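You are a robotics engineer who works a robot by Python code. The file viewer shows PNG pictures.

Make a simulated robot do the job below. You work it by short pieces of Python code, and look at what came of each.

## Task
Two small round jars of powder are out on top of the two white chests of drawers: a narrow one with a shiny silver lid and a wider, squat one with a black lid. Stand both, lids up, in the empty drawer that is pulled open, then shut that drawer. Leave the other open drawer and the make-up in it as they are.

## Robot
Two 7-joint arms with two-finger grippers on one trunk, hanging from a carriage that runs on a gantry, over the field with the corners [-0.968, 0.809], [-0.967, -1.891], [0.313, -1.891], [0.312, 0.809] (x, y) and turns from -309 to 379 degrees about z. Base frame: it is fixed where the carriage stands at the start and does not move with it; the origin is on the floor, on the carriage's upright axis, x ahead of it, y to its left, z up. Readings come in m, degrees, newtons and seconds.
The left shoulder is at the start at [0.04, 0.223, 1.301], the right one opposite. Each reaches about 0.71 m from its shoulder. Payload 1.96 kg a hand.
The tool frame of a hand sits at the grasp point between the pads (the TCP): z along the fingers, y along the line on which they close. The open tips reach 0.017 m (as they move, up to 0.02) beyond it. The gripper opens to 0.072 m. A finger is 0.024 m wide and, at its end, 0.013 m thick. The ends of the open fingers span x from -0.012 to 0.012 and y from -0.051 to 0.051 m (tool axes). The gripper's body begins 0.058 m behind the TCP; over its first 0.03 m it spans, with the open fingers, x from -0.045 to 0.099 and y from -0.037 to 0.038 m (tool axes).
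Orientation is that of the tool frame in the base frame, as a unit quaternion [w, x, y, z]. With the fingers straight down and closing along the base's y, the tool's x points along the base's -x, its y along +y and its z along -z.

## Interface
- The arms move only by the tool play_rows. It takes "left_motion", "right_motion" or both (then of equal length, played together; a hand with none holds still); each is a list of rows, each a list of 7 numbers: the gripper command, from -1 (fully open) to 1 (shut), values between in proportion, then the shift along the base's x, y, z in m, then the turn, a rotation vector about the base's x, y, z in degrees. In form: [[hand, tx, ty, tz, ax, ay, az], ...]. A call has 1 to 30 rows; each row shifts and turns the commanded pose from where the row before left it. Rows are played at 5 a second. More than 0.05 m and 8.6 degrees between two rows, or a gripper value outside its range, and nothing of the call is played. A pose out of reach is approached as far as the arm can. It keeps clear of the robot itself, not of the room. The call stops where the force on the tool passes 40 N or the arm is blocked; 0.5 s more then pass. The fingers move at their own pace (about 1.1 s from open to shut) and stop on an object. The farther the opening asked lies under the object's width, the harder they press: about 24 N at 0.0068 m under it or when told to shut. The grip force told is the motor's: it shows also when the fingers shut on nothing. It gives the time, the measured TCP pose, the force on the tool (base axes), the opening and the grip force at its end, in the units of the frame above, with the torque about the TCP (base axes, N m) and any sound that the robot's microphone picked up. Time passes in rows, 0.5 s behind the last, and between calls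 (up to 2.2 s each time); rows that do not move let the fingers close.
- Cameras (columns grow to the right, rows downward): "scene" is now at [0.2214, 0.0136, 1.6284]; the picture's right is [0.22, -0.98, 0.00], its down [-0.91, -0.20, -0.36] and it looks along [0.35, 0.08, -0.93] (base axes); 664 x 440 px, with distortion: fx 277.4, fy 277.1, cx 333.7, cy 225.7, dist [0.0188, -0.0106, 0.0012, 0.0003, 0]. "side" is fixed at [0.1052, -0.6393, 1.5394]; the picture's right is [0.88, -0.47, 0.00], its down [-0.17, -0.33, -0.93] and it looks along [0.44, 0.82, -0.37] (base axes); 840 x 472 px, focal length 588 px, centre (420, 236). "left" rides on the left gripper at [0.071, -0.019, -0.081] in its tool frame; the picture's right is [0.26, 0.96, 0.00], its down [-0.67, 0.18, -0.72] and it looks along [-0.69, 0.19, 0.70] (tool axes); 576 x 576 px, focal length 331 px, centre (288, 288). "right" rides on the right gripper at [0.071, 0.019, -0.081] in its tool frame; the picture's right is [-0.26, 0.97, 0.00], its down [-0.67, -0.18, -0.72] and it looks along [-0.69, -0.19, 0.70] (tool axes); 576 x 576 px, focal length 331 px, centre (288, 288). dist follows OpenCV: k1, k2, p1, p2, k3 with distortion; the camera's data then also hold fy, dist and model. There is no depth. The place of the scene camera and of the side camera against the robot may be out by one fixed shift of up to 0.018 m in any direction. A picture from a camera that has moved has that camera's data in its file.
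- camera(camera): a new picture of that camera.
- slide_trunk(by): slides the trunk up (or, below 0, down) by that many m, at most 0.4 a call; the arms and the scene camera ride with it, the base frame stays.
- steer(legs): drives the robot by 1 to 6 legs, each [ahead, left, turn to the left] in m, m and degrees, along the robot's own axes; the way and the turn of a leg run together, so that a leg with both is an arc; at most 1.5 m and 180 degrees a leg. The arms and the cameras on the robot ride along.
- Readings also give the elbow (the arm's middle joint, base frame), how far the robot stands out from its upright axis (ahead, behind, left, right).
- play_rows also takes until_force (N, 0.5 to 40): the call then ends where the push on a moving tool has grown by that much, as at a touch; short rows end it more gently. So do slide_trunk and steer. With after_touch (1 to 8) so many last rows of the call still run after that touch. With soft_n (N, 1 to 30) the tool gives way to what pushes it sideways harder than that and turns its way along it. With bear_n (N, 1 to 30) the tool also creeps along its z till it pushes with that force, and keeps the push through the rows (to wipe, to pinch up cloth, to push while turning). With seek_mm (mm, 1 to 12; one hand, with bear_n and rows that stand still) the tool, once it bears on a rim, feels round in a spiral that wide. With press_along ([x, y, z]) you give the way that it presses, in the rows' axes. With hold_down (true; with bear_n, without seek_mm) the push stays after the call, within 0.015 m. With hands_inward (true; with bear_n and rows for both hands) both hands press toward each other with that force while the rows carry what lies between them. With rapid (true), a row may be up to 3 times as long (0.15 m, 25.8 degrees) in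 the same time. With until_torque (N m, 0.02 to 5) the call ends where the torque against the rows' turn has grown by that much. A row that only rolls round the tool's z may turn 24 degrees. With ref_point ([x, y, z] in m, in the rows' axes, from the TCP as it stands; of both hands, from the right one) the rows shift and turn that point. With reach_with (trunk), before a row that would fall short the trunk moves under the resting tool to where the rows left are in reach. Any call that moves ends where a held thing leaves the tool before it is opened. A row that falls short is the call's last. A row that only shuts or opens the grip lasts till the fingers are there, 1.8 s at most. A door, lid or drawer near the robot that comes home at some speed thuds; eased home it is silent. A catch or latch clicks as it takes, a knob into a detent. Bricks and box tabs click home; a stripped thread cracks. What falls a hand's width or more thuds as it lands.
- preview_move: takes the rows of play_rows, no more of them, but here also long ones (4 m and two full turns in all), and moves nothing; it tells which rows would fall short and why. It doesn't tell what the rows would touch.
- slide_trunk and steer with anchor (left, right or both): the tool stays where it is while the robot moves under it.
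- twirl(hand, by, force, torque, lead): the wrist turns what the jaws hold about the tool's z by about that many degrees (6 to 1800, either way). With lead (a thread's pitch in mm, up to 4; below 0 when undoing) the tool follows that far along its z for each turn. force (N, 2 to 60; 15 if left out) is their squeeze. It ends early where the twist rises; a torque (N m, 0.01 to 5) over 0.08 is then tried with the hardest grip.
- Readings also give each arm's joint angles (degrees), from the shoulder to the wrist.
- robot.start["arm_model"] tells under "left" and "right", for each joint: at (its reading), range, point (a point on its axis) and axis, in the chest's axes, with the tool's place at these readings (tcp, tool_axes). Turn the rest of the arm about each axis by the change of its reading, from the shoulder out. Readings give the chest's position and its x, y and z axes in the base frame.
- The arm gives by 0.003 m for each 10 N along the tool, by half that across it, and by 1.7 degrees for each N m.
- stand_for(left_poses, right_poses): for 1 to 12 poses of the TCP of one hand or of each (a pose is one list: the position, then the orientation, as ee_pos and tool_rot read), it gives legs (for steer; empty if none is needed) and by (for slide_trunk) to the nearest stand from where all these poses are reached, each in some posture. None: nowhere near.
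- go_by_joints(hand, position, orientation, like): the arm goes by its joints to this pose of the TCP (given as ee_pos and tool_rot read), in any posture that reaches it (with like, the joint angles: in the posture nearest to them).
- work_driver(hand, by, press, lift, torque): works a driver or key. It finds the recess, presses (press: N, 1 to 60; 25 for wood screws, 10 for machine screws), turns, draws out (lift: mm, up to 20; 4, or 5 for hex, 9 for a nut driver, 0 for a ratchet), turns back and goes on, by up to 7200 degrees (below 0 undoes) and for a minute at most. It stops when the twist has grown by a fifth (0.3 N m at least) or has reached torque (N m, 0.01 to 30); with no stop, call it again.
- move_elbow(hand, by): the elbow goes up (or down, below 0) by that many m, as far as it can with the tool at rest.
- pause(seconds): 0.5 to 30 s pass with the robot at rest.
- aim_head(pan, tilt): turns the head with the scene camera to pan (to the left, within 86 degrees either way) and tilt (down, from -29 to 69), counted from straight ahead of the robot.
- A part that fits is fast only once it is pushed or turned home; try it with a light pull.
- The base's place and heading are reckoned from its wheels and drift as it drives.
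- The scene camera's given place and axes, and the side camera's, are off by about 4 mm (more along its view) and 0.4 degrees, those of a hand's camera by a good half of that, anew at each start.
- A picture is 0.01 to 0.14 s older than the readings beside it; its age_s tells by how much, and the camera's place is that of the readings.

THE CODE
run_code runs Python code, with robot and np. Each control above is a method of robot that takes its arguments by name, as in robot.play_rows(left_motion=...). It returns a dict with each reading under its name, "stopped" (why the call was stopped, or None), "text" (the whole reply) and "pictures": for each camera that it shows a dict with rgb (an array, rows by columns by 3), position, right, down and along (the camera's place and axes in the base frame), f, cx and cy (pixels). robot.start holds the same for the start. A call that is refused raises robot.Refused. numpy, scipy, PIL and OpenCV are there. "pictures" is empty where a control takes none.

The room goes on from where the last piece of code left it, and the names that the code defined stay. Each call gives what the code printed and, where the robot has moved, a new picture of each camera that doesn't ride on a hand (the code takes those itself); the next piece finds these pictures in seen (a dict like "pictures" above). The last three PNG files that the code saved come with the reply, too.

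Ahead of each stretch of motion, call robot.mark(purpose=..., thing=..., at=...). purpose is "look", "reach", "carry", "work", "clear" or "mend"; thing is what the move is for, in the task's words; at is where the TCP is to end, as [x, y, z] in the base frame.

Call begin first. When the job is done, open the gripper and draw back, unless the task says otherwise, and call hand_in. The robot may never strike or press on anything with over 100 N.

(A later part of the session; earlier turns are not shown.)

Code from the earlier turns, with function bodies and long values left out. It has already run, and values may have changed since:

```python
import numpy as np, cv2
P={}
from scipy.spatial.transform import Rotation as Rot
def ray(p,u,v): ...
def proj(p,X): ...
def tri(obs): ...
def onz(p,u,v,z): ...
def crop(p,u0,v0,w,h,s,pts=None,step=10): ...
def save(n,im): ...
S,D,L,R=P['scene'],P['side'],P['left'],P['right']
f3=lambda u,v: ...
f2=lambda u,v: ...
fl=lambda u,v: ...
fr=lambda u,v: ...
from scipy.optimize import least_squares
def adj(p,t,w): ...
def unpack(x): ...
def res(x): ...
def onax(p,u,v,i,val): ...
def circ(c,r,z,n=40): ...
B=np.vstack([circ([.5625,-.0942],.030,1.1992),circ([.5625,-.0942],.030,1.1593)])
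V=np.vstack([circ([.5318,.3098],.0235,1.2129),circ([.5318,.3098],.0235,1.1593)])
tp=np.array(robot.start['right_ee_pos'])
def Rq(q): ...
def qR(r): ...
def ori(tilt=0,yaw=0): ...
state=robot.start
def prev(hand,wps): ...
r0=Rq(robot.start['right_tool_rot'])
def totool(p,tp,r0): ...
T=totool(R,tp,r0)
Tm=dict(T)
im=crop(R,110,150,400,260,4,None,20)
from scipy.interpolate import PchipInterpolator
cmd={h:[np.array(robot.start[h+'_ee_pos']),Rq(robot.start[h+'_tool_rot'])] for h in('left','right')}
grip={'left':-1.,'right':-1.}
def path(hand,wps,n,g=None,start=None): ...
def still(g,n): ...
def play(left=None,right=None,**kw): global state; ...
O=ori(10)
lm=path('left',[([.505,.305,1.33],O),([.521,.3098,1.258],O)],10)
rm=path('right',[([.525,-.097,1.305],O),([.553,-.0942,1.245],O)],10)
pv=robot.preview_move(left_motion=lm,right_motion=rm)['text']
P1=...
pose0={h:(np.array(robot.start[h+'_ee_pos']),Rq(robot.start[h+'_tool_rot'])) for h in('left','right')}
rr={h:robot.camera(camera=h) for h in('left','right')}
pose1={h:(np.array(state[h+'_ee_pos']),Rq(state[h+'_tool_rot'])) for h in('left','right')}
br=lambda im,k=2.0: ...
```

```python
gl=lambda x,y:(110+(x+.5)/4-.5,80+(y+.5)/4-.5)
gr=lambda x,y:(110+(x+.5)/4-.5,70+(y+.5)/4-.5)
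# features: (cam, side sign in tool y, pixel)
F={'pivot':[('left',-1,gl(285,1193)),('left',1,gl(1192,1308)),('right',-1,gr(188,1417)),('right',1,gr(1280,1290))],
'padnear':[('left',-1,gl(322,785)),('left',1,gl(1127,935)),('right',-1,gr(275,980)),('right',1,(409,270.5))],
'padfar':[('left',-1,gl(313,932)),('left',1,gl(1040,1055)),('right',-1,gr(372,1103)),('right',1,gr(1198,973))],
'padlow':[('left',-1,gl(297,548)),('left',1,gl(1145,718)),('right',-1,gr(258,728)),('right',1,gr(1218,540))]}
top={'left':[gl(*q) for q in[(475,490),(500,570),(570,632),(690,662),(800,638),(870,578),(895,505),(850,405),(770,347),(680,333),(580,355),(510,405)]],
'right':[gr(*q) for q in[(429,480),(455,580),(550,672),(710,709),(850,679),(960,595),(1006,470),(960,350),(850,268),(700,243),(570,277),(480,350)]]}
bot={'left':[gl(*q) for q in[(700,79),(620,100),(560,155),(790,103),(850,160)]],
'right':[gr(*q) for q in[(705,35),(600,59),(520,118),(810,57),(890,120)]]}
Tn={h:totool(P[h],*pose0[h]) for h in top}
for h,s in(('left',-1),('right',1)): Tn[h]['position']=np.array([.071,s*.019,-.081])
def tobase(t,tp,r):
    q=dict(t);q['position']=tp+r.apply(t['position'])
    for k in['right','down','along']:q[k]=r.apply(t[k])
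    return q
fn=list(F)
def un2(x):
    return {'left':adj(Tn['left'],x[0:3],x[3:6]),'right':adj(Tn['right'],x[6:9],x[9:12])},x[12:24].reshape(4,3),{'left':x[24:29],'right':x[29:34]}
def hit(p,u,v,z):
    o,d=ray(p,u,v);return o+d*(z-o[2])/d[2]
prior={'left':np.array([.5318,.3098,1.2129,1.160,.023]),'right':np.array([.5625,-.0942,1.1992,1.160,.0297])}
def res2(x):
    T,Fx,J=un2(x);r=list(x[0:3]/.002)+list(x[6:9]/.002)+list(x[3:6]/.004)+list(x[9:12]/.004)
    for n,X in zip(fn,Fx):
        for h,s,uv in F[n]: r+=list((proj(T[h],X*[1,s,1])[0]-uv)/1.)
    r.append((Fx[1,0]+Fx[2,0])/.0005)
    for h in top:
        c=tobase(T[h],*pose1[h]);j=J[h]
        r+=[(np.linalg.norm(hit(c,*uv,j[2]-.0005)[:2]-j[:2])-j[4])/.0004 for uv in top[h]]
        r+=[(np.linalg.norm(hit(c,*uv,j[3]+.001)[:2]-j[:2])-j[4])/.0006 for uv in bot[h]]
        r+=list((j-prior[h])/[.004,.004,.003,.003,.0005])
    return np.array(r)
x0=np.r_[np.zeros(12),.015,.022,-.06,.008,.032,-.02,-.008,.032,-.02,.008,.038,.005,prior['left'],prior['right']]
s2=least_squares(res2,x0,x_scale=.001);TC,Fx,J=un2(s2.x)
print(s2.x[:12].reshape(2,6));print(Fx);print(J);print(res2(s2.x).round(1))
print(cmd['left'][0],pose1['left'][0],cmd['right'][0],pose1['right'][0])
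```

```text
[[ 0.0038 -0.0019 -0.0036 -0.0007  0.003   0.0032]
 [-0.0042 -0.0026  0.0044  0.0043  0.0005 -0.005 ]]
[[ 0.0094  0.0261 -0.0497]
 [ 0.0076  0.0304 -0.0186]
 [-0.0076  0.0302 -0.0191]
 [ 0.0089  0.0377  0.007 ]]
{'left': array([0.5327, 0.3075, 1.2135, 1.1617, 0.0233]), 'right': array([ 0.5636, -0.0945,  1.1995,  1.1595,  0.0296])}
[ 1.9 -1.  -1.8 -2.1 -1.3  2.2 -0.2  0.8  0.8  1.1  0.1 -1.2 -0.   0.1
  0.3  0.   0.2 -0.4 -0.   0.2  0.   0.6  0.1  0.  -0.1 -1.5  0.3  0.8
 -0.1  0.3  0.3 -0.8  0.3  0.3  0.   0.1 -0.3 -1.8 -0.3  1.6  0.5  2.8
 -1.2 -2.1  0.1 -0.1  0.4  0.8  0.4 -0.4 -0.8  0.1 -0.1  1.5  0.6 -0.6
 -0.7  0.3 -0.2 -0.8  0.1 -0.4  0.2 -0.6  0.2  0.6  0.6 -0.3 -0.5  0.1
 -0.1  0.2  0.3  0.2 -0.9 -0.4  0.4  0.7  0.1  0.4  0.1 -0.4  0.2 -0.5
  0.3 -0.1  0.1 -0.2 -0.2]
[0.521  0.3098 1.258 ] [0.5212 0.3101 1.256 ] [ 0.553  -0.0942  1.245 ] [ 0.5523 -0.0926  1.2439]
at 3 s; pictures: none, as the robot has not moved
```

```python
gL=cmd['left'][0]+np.array([.5335,.3075,1.189])-pose1['left'][0]
gR=cmd['right'][0]+np.array([.5642,-.0942,1.1885])-pose1['right'][0]
robot.mark(purpose='reach',thing='the black-lid jar (right hand) and the silver-lid jar (left hand)',at=[float(x) for x in gR])
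play(path('left',[(gL,O)],6),path('right',[(gR,O)],6))
ok=not state['stopped'] and max(np.linalg.norm(state[h+'_ft_force']) for h in('left','right'))<4
if ok: play(still(1,1),still(1,1))
P2={c:robot.camera(camera=c)['pictures'][c] for c in('left','right')}
save('a.png',np.hstack([P2['left']['rgb'],P2['right']['rgb']]))
```

```text
clock: 4.3
left_ee_pos: [0.5329, 0.3078, 1.1891]
left_tool_rot: [0.086, -0.002, 0.996, 0.002]
left_ft_force: [0.4, -0.5, -0.4]
left_moment: [0.05, -0.02, -0.02]
left_gripper_width: 0.072
left_grip_force: 0.0
left_joint angles: [132.3, 7.5, -8.4, 67.6, -5.1, -54.4, -6.3]
left_elbow: [0.2466, 0.2619, 1.4533]
right_ee_pos: [0.5639, -0.0964, 1.1897]
right_tool_rot: [0.086, 0.001, 0.996, 0.002]
right_ft_force: [0.3, 0.7, 0.4]
right_moment: [0.01, 0.03, 0.0]
right_gripper_width: 0.0718
right_grip_force: 0.0
right_joint angles: [117.2, -13.2, 16.8, 38.8, 30.1, -65.5, -10.2]
right_elbow: [0.2801, -0.1539, 1.393]
left joints allow a turn about the tool's z of: [230.0, -250.0]
right joints allow a turn about the tool's z of: [200.0, -230.0]
trunk travel left (down, up): [-0.704, 0.136]
robot x, y, heading: [-0.0021, -0.0027, -0.2]
stands out: [0.6, 0.094, 0.359, 0.284]
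chest position: [0.0001, -0.001, 1.3019]
chest axes: [[1.0, 0.0, 0.0], [0.0, 1.0, 0.0], [0.0, 0.0, 1.0]]
head pan, tilt: [12.5, 68.8]
clock: 5.6
left_ee_pos: [0.5328, 0.3079, 1.1891]
left_tool_rot: [0.087, -0.002, 0.996, 0.002]
left_ft_force: [0.5, -0.1, 0.5]
left_mean force: [-0.04, 0.1, 0.05]
left_moment: [0.03, 0.0, -0.01]
left_gripper_width: 0.0536
left_grip_force: 23.1
left_joint angles: [132.3, 7.5, -8.5, 67.6, -5.1, -54.4, -6.4]
left_elbow: [0.2466, 0.2619, 1.4533]
right_ee_pos: [0.5639, -0.0964, 1.1895]
right_tool_rot: [0.086, 0.001, 0.996, 0.002]
right_ft_force: [0.5, -0.1, -0.3]
right_mean force: [-0.09, -0.04, -0.07]
right_moment: [0.0, 0.01, -0.01]
right_gripper_width: 0.0679
right_grip_force: 23.1
right_joint angles: [117.2, -13.2, 16.8, 38.8, 30.1, -65.5, -10.2]
right_elbow: [0.2801, -0.1539, 1.393]
left joints allow a turn about the tool's z of: [230.0, -250.0]
right joints allow a turn about the tool's z of: [200.0, -230.0]
trunk travel left (down, up): [-0.704, 0.136]
robot x, y, heading: [-0.0021, -0.0027, -0.2]
stands out: [0.6, 0.094, 0.349, 0.284]
chest position: [0.0001, -0.001, 1.3019]
chest axes: [[1.0, 0.0, 0.0], [0.0, 1.0, 0.0], [0.0, 0.0, 1.0]]
head pan, tilt: [12.5, 68.8]
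at 6 s; pictures: scene, side, a.png
```

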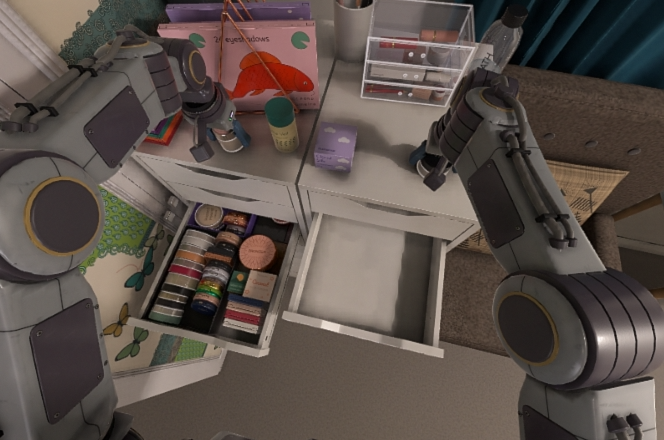

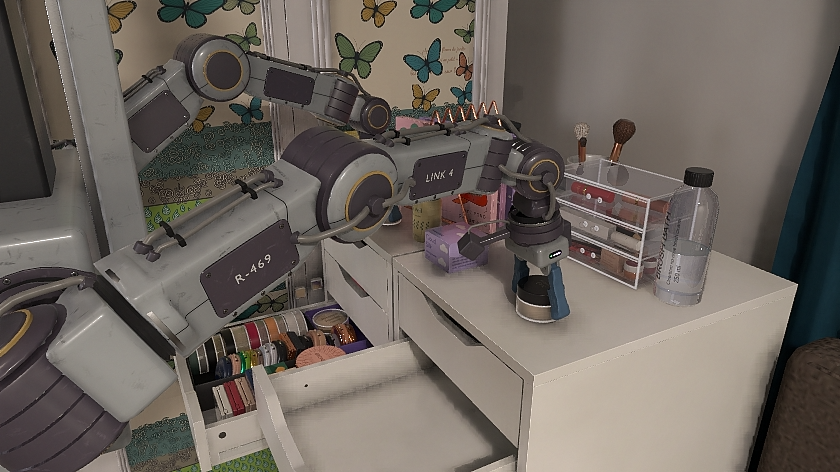

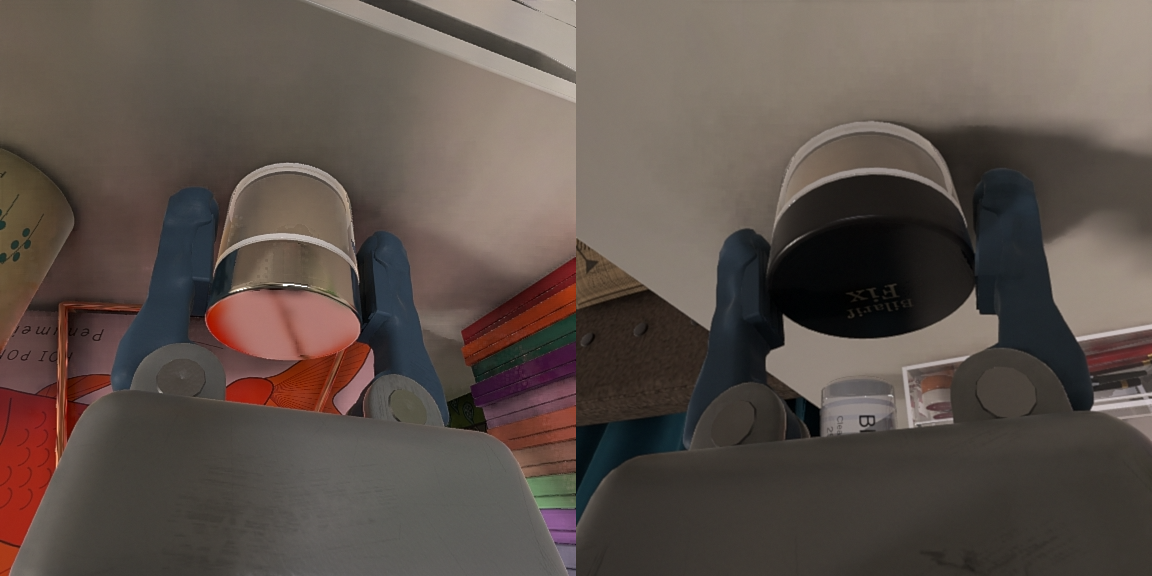

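```python
robot.mark(purpose='carry',thing='both powder jars, off the chests toward the empty drawer',at=[.55,-.095,1.216])
def brief(s):
    print({k:s[k] for k in s if any(t in k for t in('stopped','ee_pos','force','width','elbow','sound','chest pos'))})
play(path('left',[(cmd['left'][0]+[-.002,0,.018],O),([.52,.307,1.217],O)],4),path('right',[(cmd['right'][0]+[-.002,0,.018],O),([.55,-.095,1.217],O)],4))
P3={c:robot.camera(camera=c)['pictures'][c] for c in('left','right')}
save('a.png',np.hstack([P3['left']['rgb'],P3['right']['rgb']]))
```

```text
clock: 6.9
left_ee_pos: [0.5192, 0.3059, 1.2162]
left_tool_rot: [0.086, -0.002, 0.996, 0.002]
left_ft_force: [0.5, 0.3, -1.2]
left_moment: [-0.01, -0.02, -0.02]
left_gripper_width: 0.0536
left_grip_force: 23.1
left_joint angles: [137.6, 7.0, -9.3, 71.5, -5.1, -55.9, -6.6]
left_elbow: [0.2345, 0.2576, 1.4752]
right_ee_pos: [0.5502, -0.0942, 1.2163]
right_tool_rot: [0.086, 0.001, 0.996, 0.002]
right_ft_force: [-0.4, 0.4, 0.2]
right_moment: [-0.02, 0.01, 0.02]
right_gripper_width: 0.0679
right_grip_force: 23.3
right_joint angles: [124.4, -11.9, 20.3, 46.4, 32.8, -64.5, -11.0]
right_elbow: [0.263, -0.1603, 1.4243]
left joints allow a turn about the tool's z of: [220.0, -240.0]
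right joints allow a turn about the tool's z of: [210.0, -240.0]
trunk travel left (down, up): [-0.704, 0.136]
robot x, y, heading: [-0.0021, -0.0027, -0.2]
stands out: [0.584, 0.094, 0.349, 0.283]
chest position: [0.0001, -0.001, 1.3019]
chest axes: [[1.0, 0.0, -0.0001], [0.0, 1.0, 0.0], [0.0001, 0.0, 1.0]]
head pan, tilt: [12.5, 68.8]
at 7 s; pictures: scene, side, a.png
```

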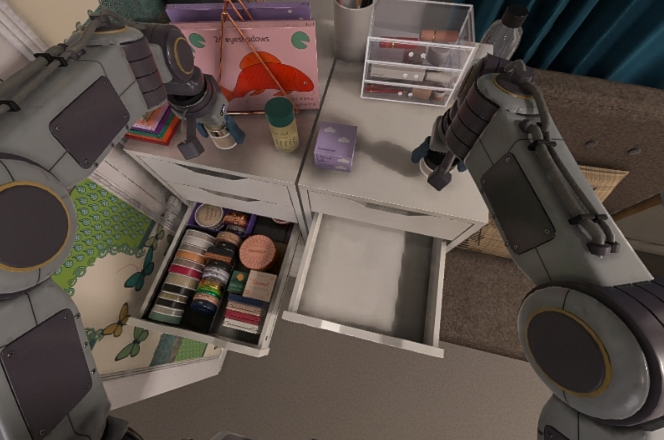

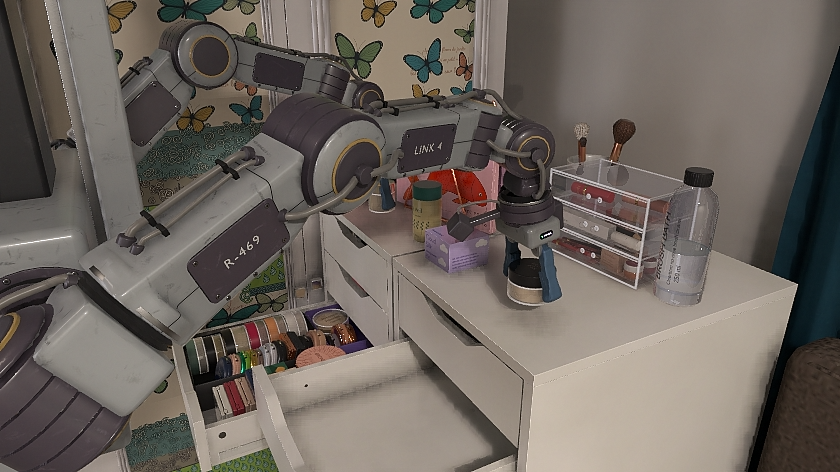

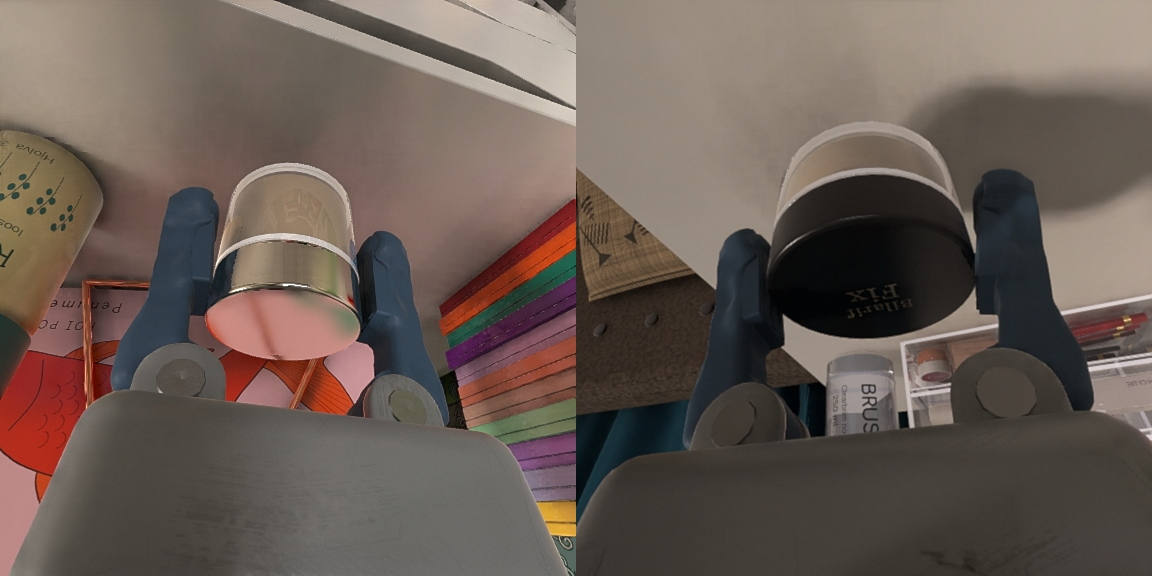

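```python
rm=path('right',[([.45,-.086,1.22],O),([.405,-.079,1.195],O),([.39,-.075,1.13],O),([.39,-.075,1.004],O)],16)
lm=path('left',[([.45,.30,1.222],O),([.41,.26,1.222],O),([.395,.17,1.21],O)],16)
pv=robot.preview_move(left_motion=lm,right_motion=rm)['text'];print(pv)
if 'every row' in pv:
    robot.mark(purpose='carry',thing='the black-lid jar into the empty drawer, the silver-lid jar following',at=[.39,-.075,.991])
    play(lm,rm)
    if not state['stopped']:
        play(right=[[1.,0,0,-.003,0,0,0]]*8,until_force=2.5)
    P4={c:robot.camera(camera=c)['pictures'][c] for c in('left','right')}
    save('a.png',np.hstack([P4['left']['rgb'],P4['right']['rgb']]))
```

```text
every row is in reach
clock: 10.6
left_ee_pos: [0.3943, 0.17, 1.2098]
left_tool_rot: [0.087, -0.002, 0.996, 0.002]
left_ft_force: [0.1, 0.0, -0.3]
left_moment: [0.04, -0.05, -0.01]
left_gripper_width: 0.0536
left_grip_force: 23.3
left_joint angles: [162.8, -6.3, 5.9, 113.8, -3.4, -38.6, 10.6]
left_elbow: [0.1458, 0.1916, 1.5421]
right_ee_pos: [0.3888, -0.0747, 1.0052]
right_tool_rot: [0.086, 0.001, 0.996, 0.002]
right_ft_force: [0.5, 0.9, -0.8]
right_moment: [-0.01, -0.02, -0.01]
right_gripper_width: 0.0679
right_grip_force: 23.4
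right_joint angles: [116.6, -1.4, 36.7, 102.0, 34.6, -6.8, 8.7]
right_elbow: [0.2811, -0.2009, 1.398]
left joints allow a turn about the tool's z of: [80.0, -180.0]
right joints allow a turn about the tool's z of: [180.0, -190.0]
trunk travel left (down, up): [-0.704, 0.136]
robot x, y, heading: [-0.0021, -0.0027, -0.2]
stands out: [0.429, 0.094, 0.279, 0.283]
chest position: [0.0, -0.001, 1.302]
chest axes: [[1.0, 0.0, -0.0001], [0.0, 1.0, 0.0], [0.0001, 0.0, 1.0]]
head pan, tilt: [12.5, 68.8]
clock: 12.8
left_ee_pos: [0.3943, 0.1699, 1.2097]
left_tool_rot: [0.087, -0.002, 0.996, 0.002]
left_ft_force: [0.2, 0.3, -0.5]
left_moment: [0.04, 0.03, 0.0]
left_gripper_width: 0.0536
left_grip_force: 23.0
left_joint angles: [162.8, -6.3, 5.9, 113.8, -3.4, -38.6, 10.6]
left_elbow: [0.1458, 0.1916, 1.5421]
right_ee_pos: [0.3886, -0.0734, 0.9854]
right_tool_rot: [0.086, 0.001, 0.996, 0.002]
right_ft_force: [-0.2, 0.4, 1.2]
right_moment: [0.01, -0.01, 0.03]
right_gripper_width: 0.0679
right_grip_force: 22.9
right_joint angles: [113.1, -2.7, 35.4, 99.7, 33.7, -5.2, 8.4]
right_elbow: [0.2896, -0.1938, 1.3814]
right joints allow a turn about the tool's z of: [180.0, -190.0]
trunk travel left (down, up): [-0.704, 0.136]
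robot x, y, heading: [-0.0021, -0.0027, -0.2]
stands out: [0.429, 0.094, 0.279, 0.282]
chest position: [0.0001, -0.001, 1.3019]
chest axes: [[1.0, 0.0, 0.0], [0.0, 1.0, 0.0], [0.0, 0.0, 1.0]]
head pan, tilt: [12.5, 68.8]
stopped in row 8 (right hand): the force on the tool changed by as much as was asked; the commanded pose now lies on the row's line, as far along as the tool got
at 13 s; pictures: scene, side, a.png
```

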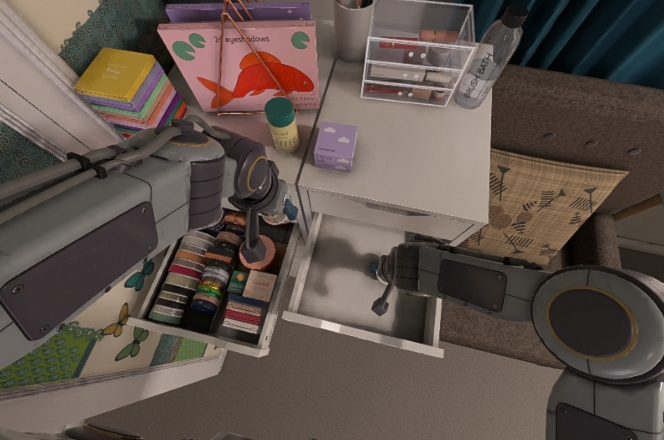

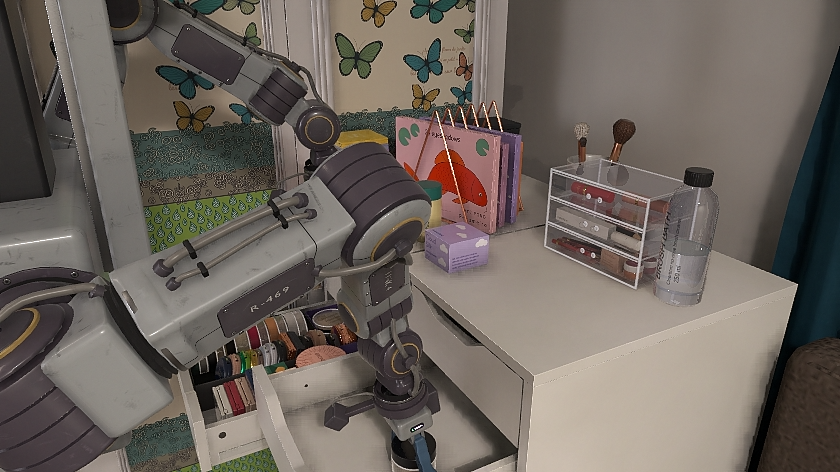

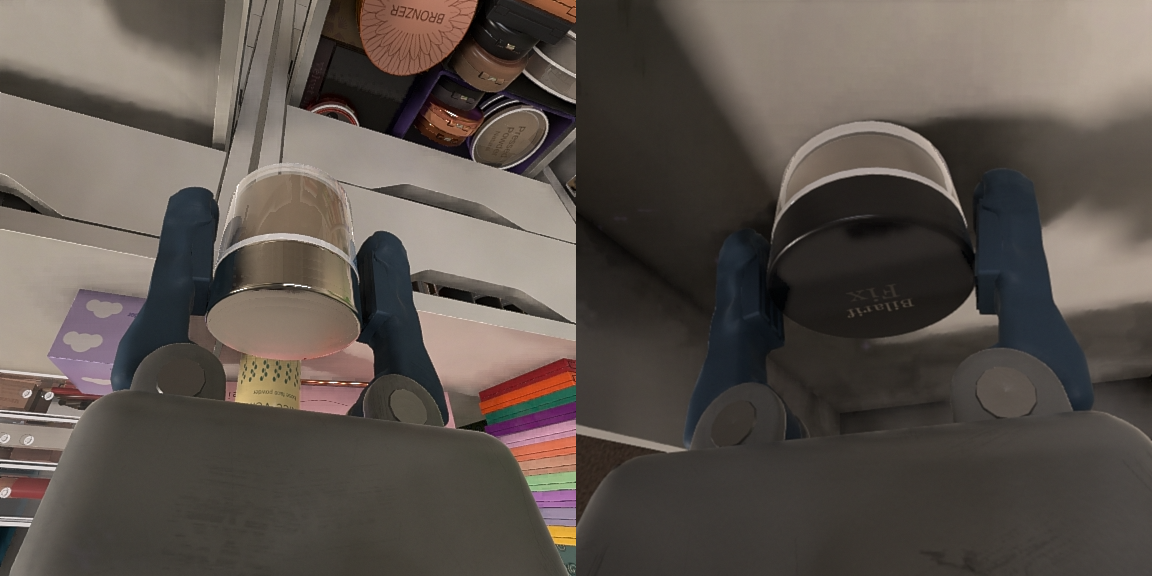

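```python
p=cmd['right'][0].copy()
rm=path('right',[(p+[0,0,.035],O),(p+[-.003,-.005,.08],O),([.365,-.13,1.125],ori(15)),([.335,-.19,1.135],ori(22))],12,g=-1)
lm=still(1,5)+path('left',[([.392,.09,1.195],O),([.39,.04,1.15],O),([.39,.03,1.09],O),([.39,.03,.995],O)],14)
rm2=rm+still(-1,len(lm)-len(rm))
pv=robot.preview_move(left_motion=lm,right_motion=rm2)['text'];print(pv)
a=cmd['left'][0]+np.cumsum(np.array(lm)[:,1:4],0);b=p+np.cumsum(np.array(rm2)[:,1:4],0);print((a-b)[:,1].round(3))
if 'every row' in pv and (a-b)[:,1].min()>.19:
    robot.mark(purpose='clear',thing='the black-lid jar',at=[.335,-.19,1.135])
    play(right=still(-1,1))
    robot.mark(purpose='carry',thing='the silver-lid jar into the empty drawer, as the right hand draws clear',at=[.39,.03,.984])
    play(lm,rm2)
    if not state['stopped']:
        play(left=[[1.,0,0,-.003,0,0,0]]*6,until_force=2.5)
    P5={c:robot.camera(camera=c)['pictures'][c] for c in('left','right')}
    save('a.png',np.hstack([P5['left']['rgb'],P5['right']['rgb']]))
```

```text
every row is in reach
[0.243 0.243 0.244 0.247 0.252 0.261 0.262 0.254 0.25  0.245 0.235 0.228
 0.222 0.22  0.22  0.22  0.22  0.22  0.22 ]
clock: 13.3
left_ee_pos: [0.3943, 0.1699, 1.2098]
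left_tool_rot: [0.087, -0.002, 0.996, 0.002]
left_ft_force: [-0.6, 1.2, -0.7]
left_mean force: [0.0, -0.01, -0.5]
left_moment: [-0.04, 0.0, 0.01]
left_gripper_width: 0.0536
left_grip_force: 23.6
left_joint angles: [162.8, -6.3, 5.9, 113.8, -3.4, -38.6, 10.6]
left_elbow: [0.1458, 0.1916, 1.5421]
right_ee_pos: [0.3886, -0.0735, 0.9853]
right_tool_rot: [0.086, 0.001, 0.996, 0.002]
right_ft_force: [0.1, -0.2, 0.0]
right_mean force: [0.01, -0.18, 0.02]
right_moment: [-0.01, -0.01, 0.01]
right_gripper_width: 0.0718
right_grip_force: 0.0
right_joint angles: [113.1, -2.7, 35.4, 99.7, 33.7, -5.2, 8.4]
right_elbow: [0.2896, -0.1938, 1.3814]
right joints allow a turn about the tool's z of: [180.0, -190.0]
trunk travel left (down, up): [-0.704, 0.136]
robot x, y, heading: [-0.0021, -0.0027, -0.2]
stands out: [0.429, 0.094, 0.279, 0.282]
chest position: [0.0001, -0.001, 1.302]
chest axes: [[1.0, 0.0, 0.0], [0.0, 1.0, 0.0], [0.0, 0.0, 1.0]]
head pan, tilt: [12.5, 68.8]
clock: 17.6
left_ee_pos: [0.3896, 0.0302, 0.995]
left_tool_rot: [0.087, -0.002, 0.996, 0.001]
left_ft_force: [0.6, 0.3, -1.4]
left_moment: [0.03, 0.03, -0.03]
left_gripper_width: 0.0536
left_grip_force: 23.2
left_joint angles: [115.9, -13.5, 33.8, 94.7, 29.6, -11.6, 16.7]
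left_elbow: [0.2726, 0.1491, 1.3918]
right_ee_pos: [0.3362, -0.1903, 1.135]
right_tool_rot: [0.191, -0.002, 0.982, -0.002]
right_ft_force: [0.0, -0.2, -0.1]
right_moment: [0.01, 0.0, 0.01]
right_gripper_width: 0.0718
right_grip_force: 0.1
right_joint angles: [151.4, 25.2, 31.4, 139.9, 39.5, 1.5, 4.8]
right_elbow: [0.1754, -0.3201, 1.4999]
left joints allow a turn about the tool's z of: [190.0, -180.0]
right joints allow a turn about the tool's z of: [170.0, -170.0]
trunk travel left (down, up): [-0.704, 0.136]
robot x, y, heading: [-0.0021, -0.0027, -0.2]
stands out: [0.424, 0.094, 0.284, 0.389]
chest position: [-0.0003, 0.0004, 1.3013]
chest axes: [[1.0, 0.0, 0.0], [0.0, 1.0, 0.0], [0.0, 0.0, 1.0]]
head pan, tilt: [12.5, 68.8]
clock: 19.1
left_ee_pos: [0.3901, 0.0303, 0.9862]
left_tool_rot: [0.087, -0.002, 0.996, 0.001]
left_ft_force: [-0.1, -0.5, -0.9]
left_moment: [0.01, -0.01, 0.01]
left_gripper_width: 0.0536
left_grip_force: 23.4
left_joint angles: [114.4, -13.9, 33.1, 93.8, 29.3, -10.9, 16.6]
left_elbow: [0.2778, 0.1461, 1.3838]
right_ee_pos: [0.3363, -0.1903, 1.135]
right_tool_rot: [0.191, -0.002, 0.982, -0.002]
right_ft_force: [-0.2, -0.6, -0.3]
right_moment: [0.05, 0.04, 0.01]
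right_gripper_width: 0.0718
right_grip_force: 0.0
right_joint angles: [151.4, 25.2, 31.4, 139.9, 39.5, 1.5, 4.8]
right_elbow: [0.1754, -0.3201, 1.4999]
left joints allow a turn about the tool's z of: [190.0, -180.0]
trunk travel left (down, up): [-0.705, 0.135]
robot x, y, heading: [-0.0021, -0.0027, -0.2]
stands out: [0.424, 0.094, 0.284, 0.389]
chest position: [-0.0003, 0.0004, 1.3012]
chest axes: [[1.0, 0.0, 0.0], [0.0, 1.0, 0.0], [0.0, 0.0, 1.0]]
head pan, tilt: [12.5, 68.8]
stopped in row 5 (left hand): the force on the tool changed by as much as was asked; the commanded pose now lies on the row's line, as far along as the tool got
at 19 s; pictures: scene, side, a.png
```

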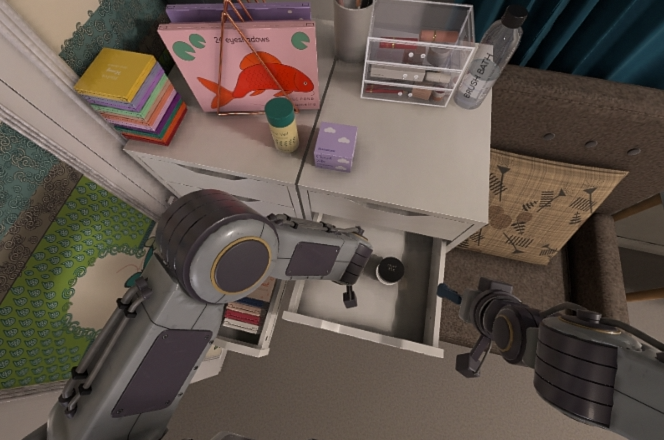

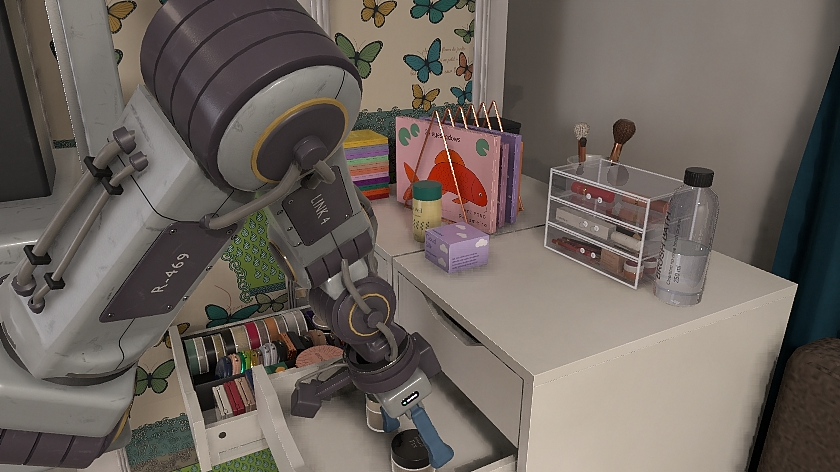

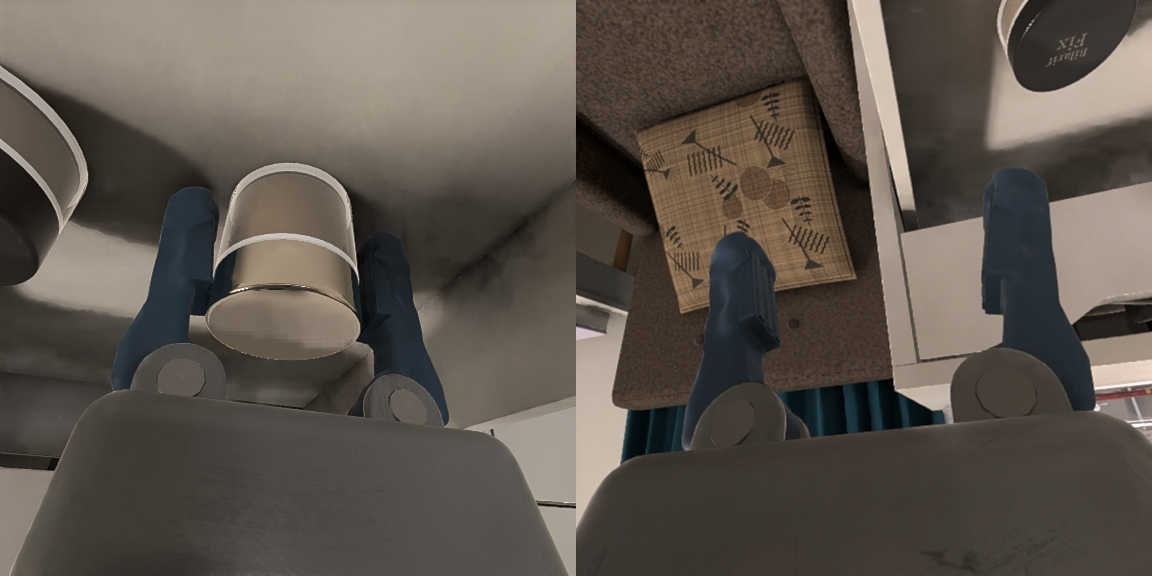

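```python
p=cmd['left'][0].copy()
lm=path('left',[(p+[0,0,.045],O),(p+[-.002,.006,.09],O),([.38,.11,1.135],O),([.37,.23,1.16],O)],12,g=-1)
pv=robot.preview_move(left_motion=lm)['text'];print(pv)
if 'every row' in pv:
    robot.mark(purpose='clear',thing='the silver-lid jar',at=[.37,.23,1.16])
    play(still(-1,1)+lm)
for back in(.12,.16,.2):
  for t in(40,50):
    o=ori(t)
    print(back,t,prev('right',[([.19+back,-.11,1.09],ori(t-8)),([.185+back,-.03,.99],o),([.33+back,-.03,.99],o),([.46+back,-.03,.99],o)])['text'])
P6={c:robot.camera(camera=c)['pictures'][c] for c in('scene','side')}
save('a.png',crop(P6['scene'],270,190,200,180,6))
```

```text
every row is in reach
clock: 22.6
left_ee_pos: [0.37, 0.231, 1.1612]
left_tool_rot: [0.087, -0.002, 0.996, 0.001]
left_ft_force: [0.0, -0.2, 0.6]
left_moment: [0.02, -0.03, 0.0]
left_gripper_width: 0.0722
left_grip_force: 0.1
left_joint angles: [155.8, 22.0, 18.4, 122.8, 31.2, -24.2, -9.6]
left_elbow: [0.1624, 0.3127, 1.5144]
right_ee_pos: [0.3363, -0.1903, 1.1351]
right_tool_rot: [0.191, -0.002, 0.982, -0.002]
right_ft_force: [-0.7, 0.2, -0.5]
right_moment: [-0.02, 0.0, 0.0]
right_gripper_width: 0.0718
right_grip_force: 0.0
right_joint angles: [151.4, 25.2, 31.4, 139.9, 39.5, 1.5, 4.8]
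right_elbow: [0.177, -0.3212, 1.5033]
left joints allow a turn about the tool's z of: [170.0, -190.0]
trunk travel left (down, up): [-0.705, 0.135]
robot x, y, heading: [-0.0021, -0.0027, -0.2]
stands out: [0.405, 0.094, 0.377, 0.389]
chest position: [-0.0003, 0.0004, 1.3013]
chest axes: [[1.0, 0.0, 0.0], [0.0, 1.0, 0.0], [0.0, 0.0, 1.0]]
head pan, tilt: [12.5, 68.8]
0.12 40 every row is in reach
0.12 50 right hand would fall short: row 1, 2 (row 1: joint 4 at its end (1 is at the shoulder); short by 0.069 m and 14.0 degrees; another posture of the arm reaches the last pose; with reach_with the robot looks for a place from which the rows are in reach)
0.16 40 right hand would fall short: row 4 (row 4: joint 2 at its end (1 is at the shoulder); short by 0.008 m and 0.0 degrees; another posture of the arm reaches the last pose; with reach_with the robot looks for a place from which the rows are in reach)
0.16 50 every row is in reach
0.2 40 right hand would fall short: row 4 (row 4: joint 2 at its end (1 is at the shoulder); short by 0.048 m and 0.0 degrees; no clear posture reaches the last pose from here; with reach_with the robot looks for a place from which the rows are in reach)
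0.2 50 right hand would fall short: row 4 (row 4: joint 2 at its end (1 is at the shoulder); short by 0.037 m and 0.0 degrees; the last pose is in reach with the trunk moved by -0.1 m; with reach_with the robot looks for a place from which the rows are in reach)
at 23 s; pictures: scene, side, a.png
```

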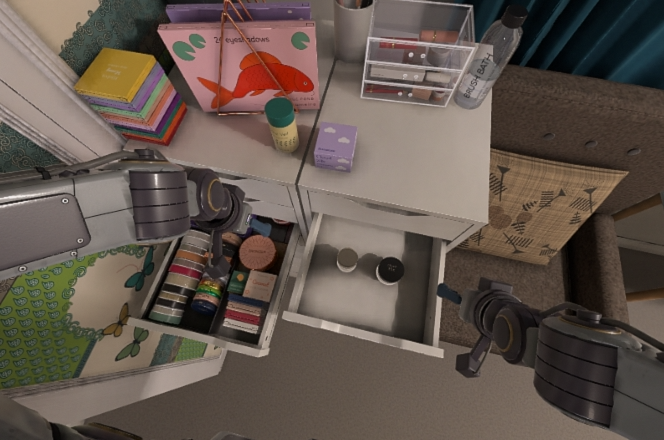

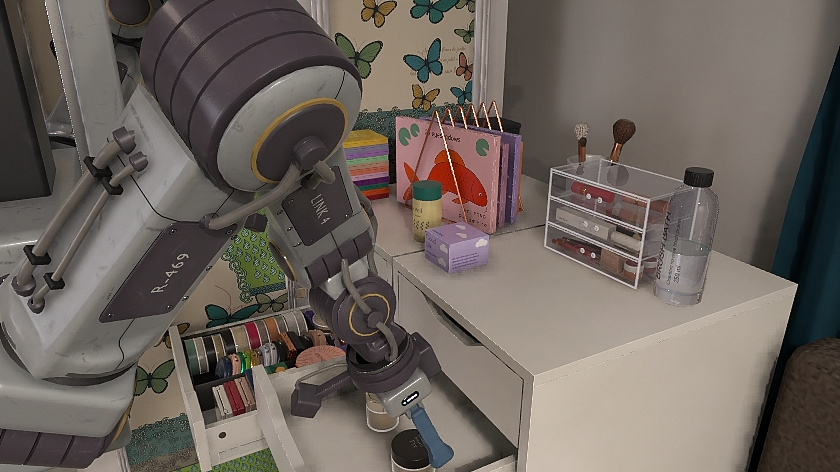

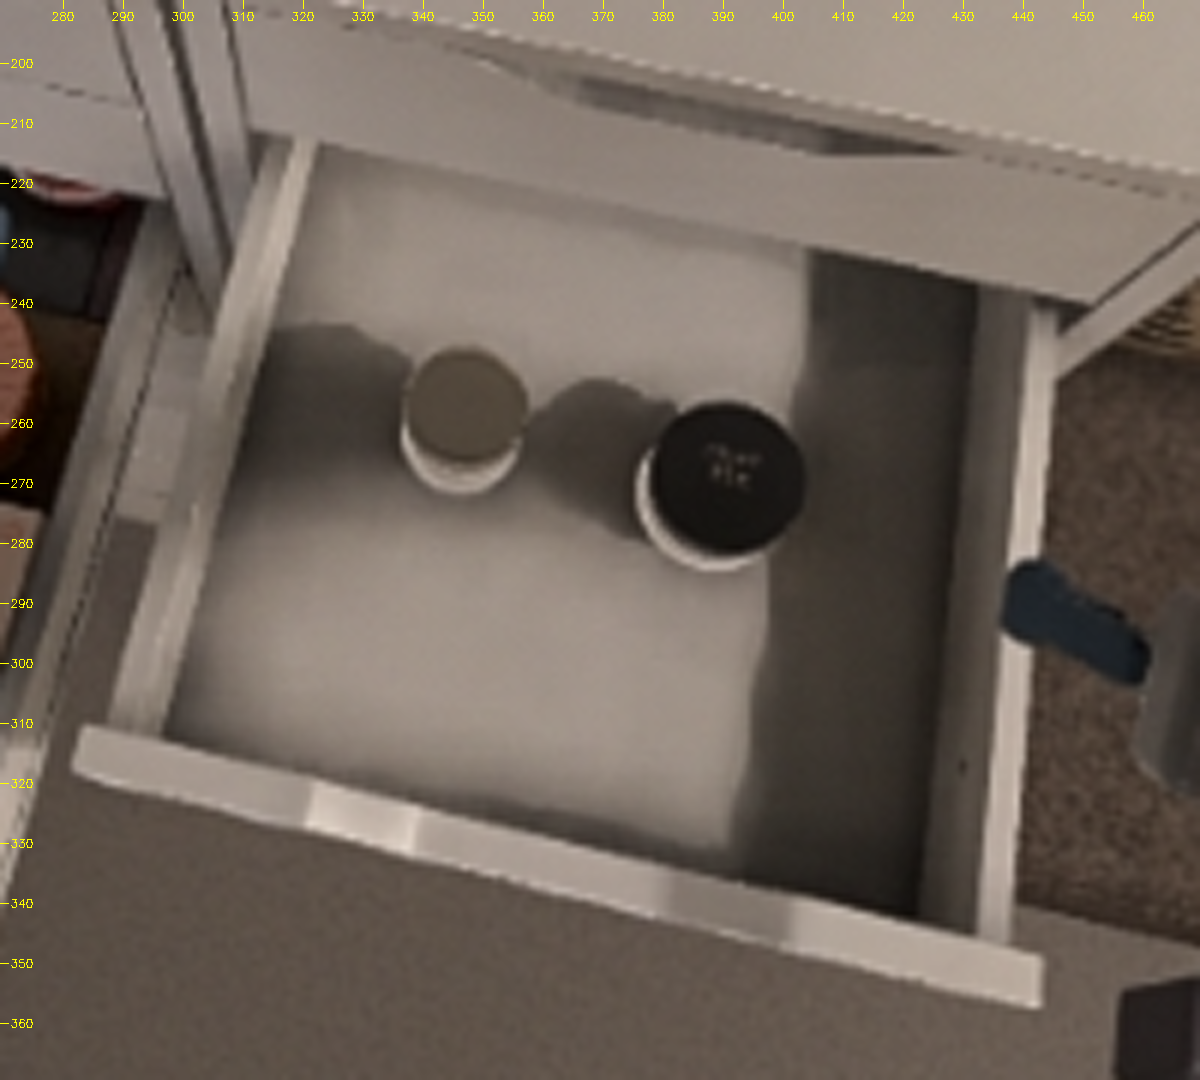

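```python
O45=ori(45)
pv=prev('right',[([.33,-.11,1.075],ori(33)),([.33,-.03,1.0],O45),([.47,-.03,1.0],O45),([.60,-.03,1.0],O45)])['text'];print(pv)
if 'every row' in pv:
    robot.mark(purpose='reach',thing='the front of the drawer with the jars',at=[.192,-.03,1.0])
    state=robot.steer(legs=[[-.14,0,0]]);print(state['text'])
    for h in cmd: cmd[h]=[np.array(state[h+'_ee_pos']),Rq(state[h+'_tool_rot'])]
    if not state['stopped']:
        rm=path('right',[([.19,-.11,1.07],ori(33)),([.192,-.03,1.0],O45)],10,g=.9)
        pv=robot.preview_move(right_motion=rm)['text'];print(pv)
        if 'every row' in pv: play(right=rm)
    P7={c:robot.camera(camera=c)['pictures'][c] for c in('left','right','side')}
    save('a.png',np.hstack([P7['left']['rgb'],P7['right']['rgb']]))
```

```text
every row is in reach
clock: 24.2
left_ee_pos: [0.229, 0.2309, 1.1606]
left_tool_rot: [0.086, -0.004, 0.996, 0.002]
left_ft_force: [-0.2, -0.1, -0.2]
left_moment: [-0.02, 0.02, 0.01]
left_gripper_width: 0.0722
left_grip_force: 0.1
left_joint angles: [155.7, 21.9, 18.5, 122.8, 31.2, -24.1, -9.4]
left_elbow: [0.0251, 0.3136, 1.5142]
right_ee_pos: [0.1967, -0.1893, 1.1356]
right_tool_rot: [0.191, -0.003, 0.982, -0.002]
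right_ft_force: [-0.4, -0.5, 0.2]
right_moment: [0.0, 0.0, -0.03]
right_gripper_width: 0.0718
right_grip_force: 0.1
right_joint angles: [151.4, 25.2, 31.4, 139.9, 39.5, 1.5, 4.8]
right_elbow: [0.0379, -0.321, 1.5027]
trunk travel left (down, up): [-0.705, 0.135]
robot x, y, heading: [-0.1427, 0.0016, 0.4]
stands out: [0.405, 0.094, 0.376, 0.389]
chest position: [-0.1405, 0.0002, 1.3011]
chest axes: [[1.0, 0.0019, 0.0], [-0.0019, 1.0, 0.0], [0.0, 0.0, 1.0]]
head pan, tilt: [12.5, 68.8]
every row is in reach
clock: 26.7
left_ee_pos: [0.2285, 0.2309, 1.1605]
left_tool_rot: [0.086, -0.004, 0.996, 0.003]
left_ft_force: [-0.1, 0.5, 0.2]
left_moment: [0.02, 0.0, 0.0]
left_gripper_width: 0.0722
left_grip_force: 0.1
left_joint angles: [155.7, 21.9, 18.5, 122.8, 31.2, -24.1, -9.4]
left_elbow: [0.0237, 0.3116, 1.5123]
right_ee_pos: [0.1902, -0.0305, 0.9996]
right_tool_rot: [0.383, 0.001, 0.924, 0.002]
right_ft_force: [-0.1, -0.6, -0.4]
right_moment: [0.0, -0.03, 0.04]
right_gripper_width: 0.0037
right_grip_force: 0.0
right_joint angles: [103.1, -23.4, 46.3, 115.7, 76.5, 38.8, 56.1]
right_elbow: [0.1297, -0.103, 1.3335]
right joints allow a turn about the tool's z of: [120.0, -220.0]
trunk travel left (down, up): [-0.705, 0.135]
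robot x, y, heading: [-0.1432, 0.0016, 0.4]
stands out: [0.405, 0.094, 0.376, 0.29]
chest position: [-0.1409, 0.0002, 1.3007]
chest axes: [[1.0, 0.0019, 0.0], [-0.0019, 1.0, 0.0], [0.0, 0.0, 1.0]]
head pan, tilt: [12.5, 68.8]
at 27 s; pictures: scene, side, a.png
```

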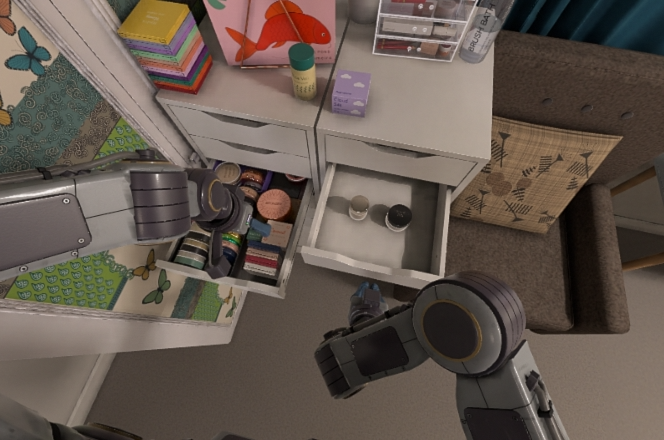

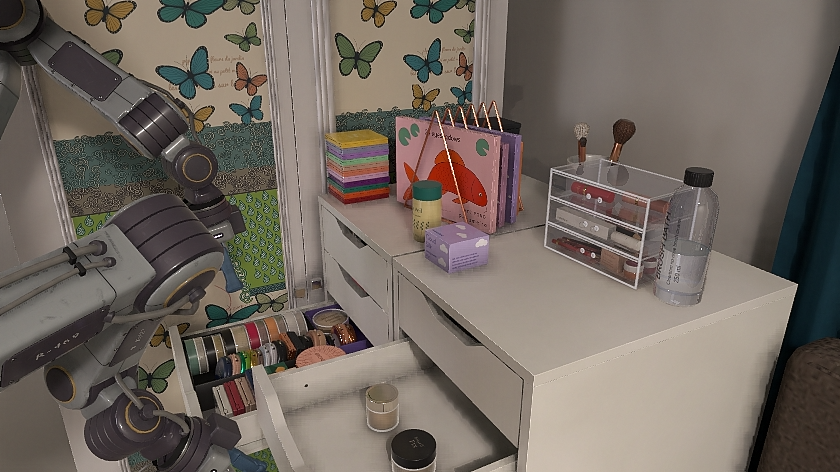

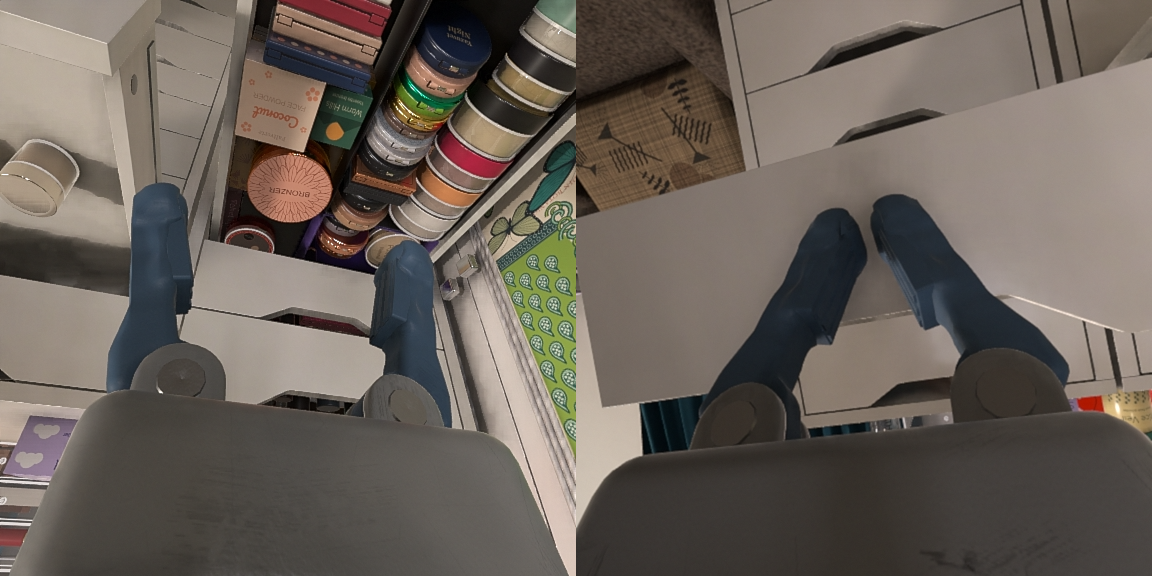

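```python
dx=[.003,.005,.005,.005,.006,.008]+[.0105]*18+[.008,.006]
rm=[[.9,d,0,0,0,0,0] for d in dx];end=[[.9,.003,0,0,0,0,0]]*12
print(cmd['right'][0][0]+sum(dx))
pv=robot.preview_move(right_motion=rm+[[.9,.036,0,0,0,0,0]])['text'];print(pv)
if 'every row' in pv:
    robot.mark(purpose='work',thing='the drawer with the two jars, pushed shut',at=[.45,-.03,1.0])
    play(right=rm)
    P8={c:robot.camera(camera=c)['pictures'][c] for c in('right','side','scene')}
    if not state['stopped'] and abs(state['right_ft_force'][0])<20:
        play(right=end,until_force=8)
    P9={c:robot.camera(camera=c)['pictures'][c] for c in('left','right','side')}
    save('a.png',np.hstack([P8['right']['rgb'],P9['right']['rgb'],P9['left']['rgb']]))
    save('b.png',np.hstack([crop(P8['side'],360,250,200,222,4,None,20),crop(P9['side'],360,250,200,222,4,None,20)]))
```

```text
0.42700000000000005
every row is in reach
clock: 32.3
left_ee_pos: [0.2293, 0.2313, 1.1595]
left_tool_rot: [0.086, -0.004, 0.996, 0.003]
left_ft_force: [0.2, 0.7, 0.2]
left_moment: [0.0, 0.02, 0.01]
left_gripper_width: 0.0722
left_grip_force: 0.1
left_joint angles: [155.6, 21.9, 18.5, 122.9, 31.2, -23.9, -9.4]
left_elbow: [0.0249, 0.3107, 1.5187]
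right_ee_pos: [0.4258, -0.0307, 0.998]
right_tool_rot: [0.382, 0.001, 0.924, 0.002]
right_ft_force: [-2.1, 0.2, 1.1]
right_moment: [0.01, 0.01, 0.04]
right_gripper_width: 0.0029
right_grip_force: 0.0
right_joint angles: [95.5, -12.8, 34.1, 59.2, 34.4, 14.1, -5.1]
right_elbow: [0.1493, -0.1515, 1.3082]
right joints allow a turn about the tool's z of: [340.0, -180.0]
trunk travel left (down, up): [-0.705, 0.135]
robot x, y, heading: [-0.1432, 0.0016, 0.4]
stands out: [0.589, 0.094, 0.376, 0.284]
chest position: [-0.1414, -0.0001, 1.3015]
chest axes: [[1.0, 0.0019, -0.0003], [-0.0019, 1.0, 0.0], [0.0003, 0.0, 1.0]]
head pan, tilt: [12.5, 68.8]
clock: 35.3
left_ee_pos: [0.2292, 0.2312, 1.1593]
left_tool_rot: [0.085, -0.004, 0.996, 0.002]
left_ft_force: [0.0, -0.3, -0.4]
left_moment: [0.04, -0.02, -0.01]
left_gripper_width: 0.0722
left_grip_force: 0.1
left_joint angles: [155.6, 21.9, 18.5, 122.9, 31.2, -24.0, -9.4]
left_elbow: [0.0249, 0.3107, 1.5187]
right_ee_pos: [0.4543, -0.0303, 0.9992]
right_tool_rot: [0.38, 0.001, 0.925, 0.001]
right_ft_force: [-3.7, -0.5, 0.5]
right_moment: [-0.01, 0.02, 0.0]
right_gripper_width: 0.0
right_grip_force: 3.9
right_joint angles: [90.1, -15.7, 31.4, 43.7, 32.3, 5.7, -9.9]
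right_elbow: [0.1486, -0.1381, 1.28]
right joints allow a turn about the tool's z of: [330.0, -180.0]
trunk travel left (down, up): [-0.705, 0.135]
robot x, y, heading: [-0.1431, 0.0016, 0.4]
stands out: [0.617, 0.094, 0.376, 0.286]
chest position: [-0.1415, -0.0002, 1.3014]
chest axes: [[1.0, 0.0019, -0.0005], [-0.0019, 1.0, -0.0001], [0.0005, 0.0001, 1.0]]
head pan, tilt: [12.5, 68.8]
heard: click
stopped in row 12 (right hand): the force on the tool changed by as much as was asked; the commanded pose now lies on the row's line, as far along as the tool got
at 35 s; pictures: scene, side, a.png, b.png
```

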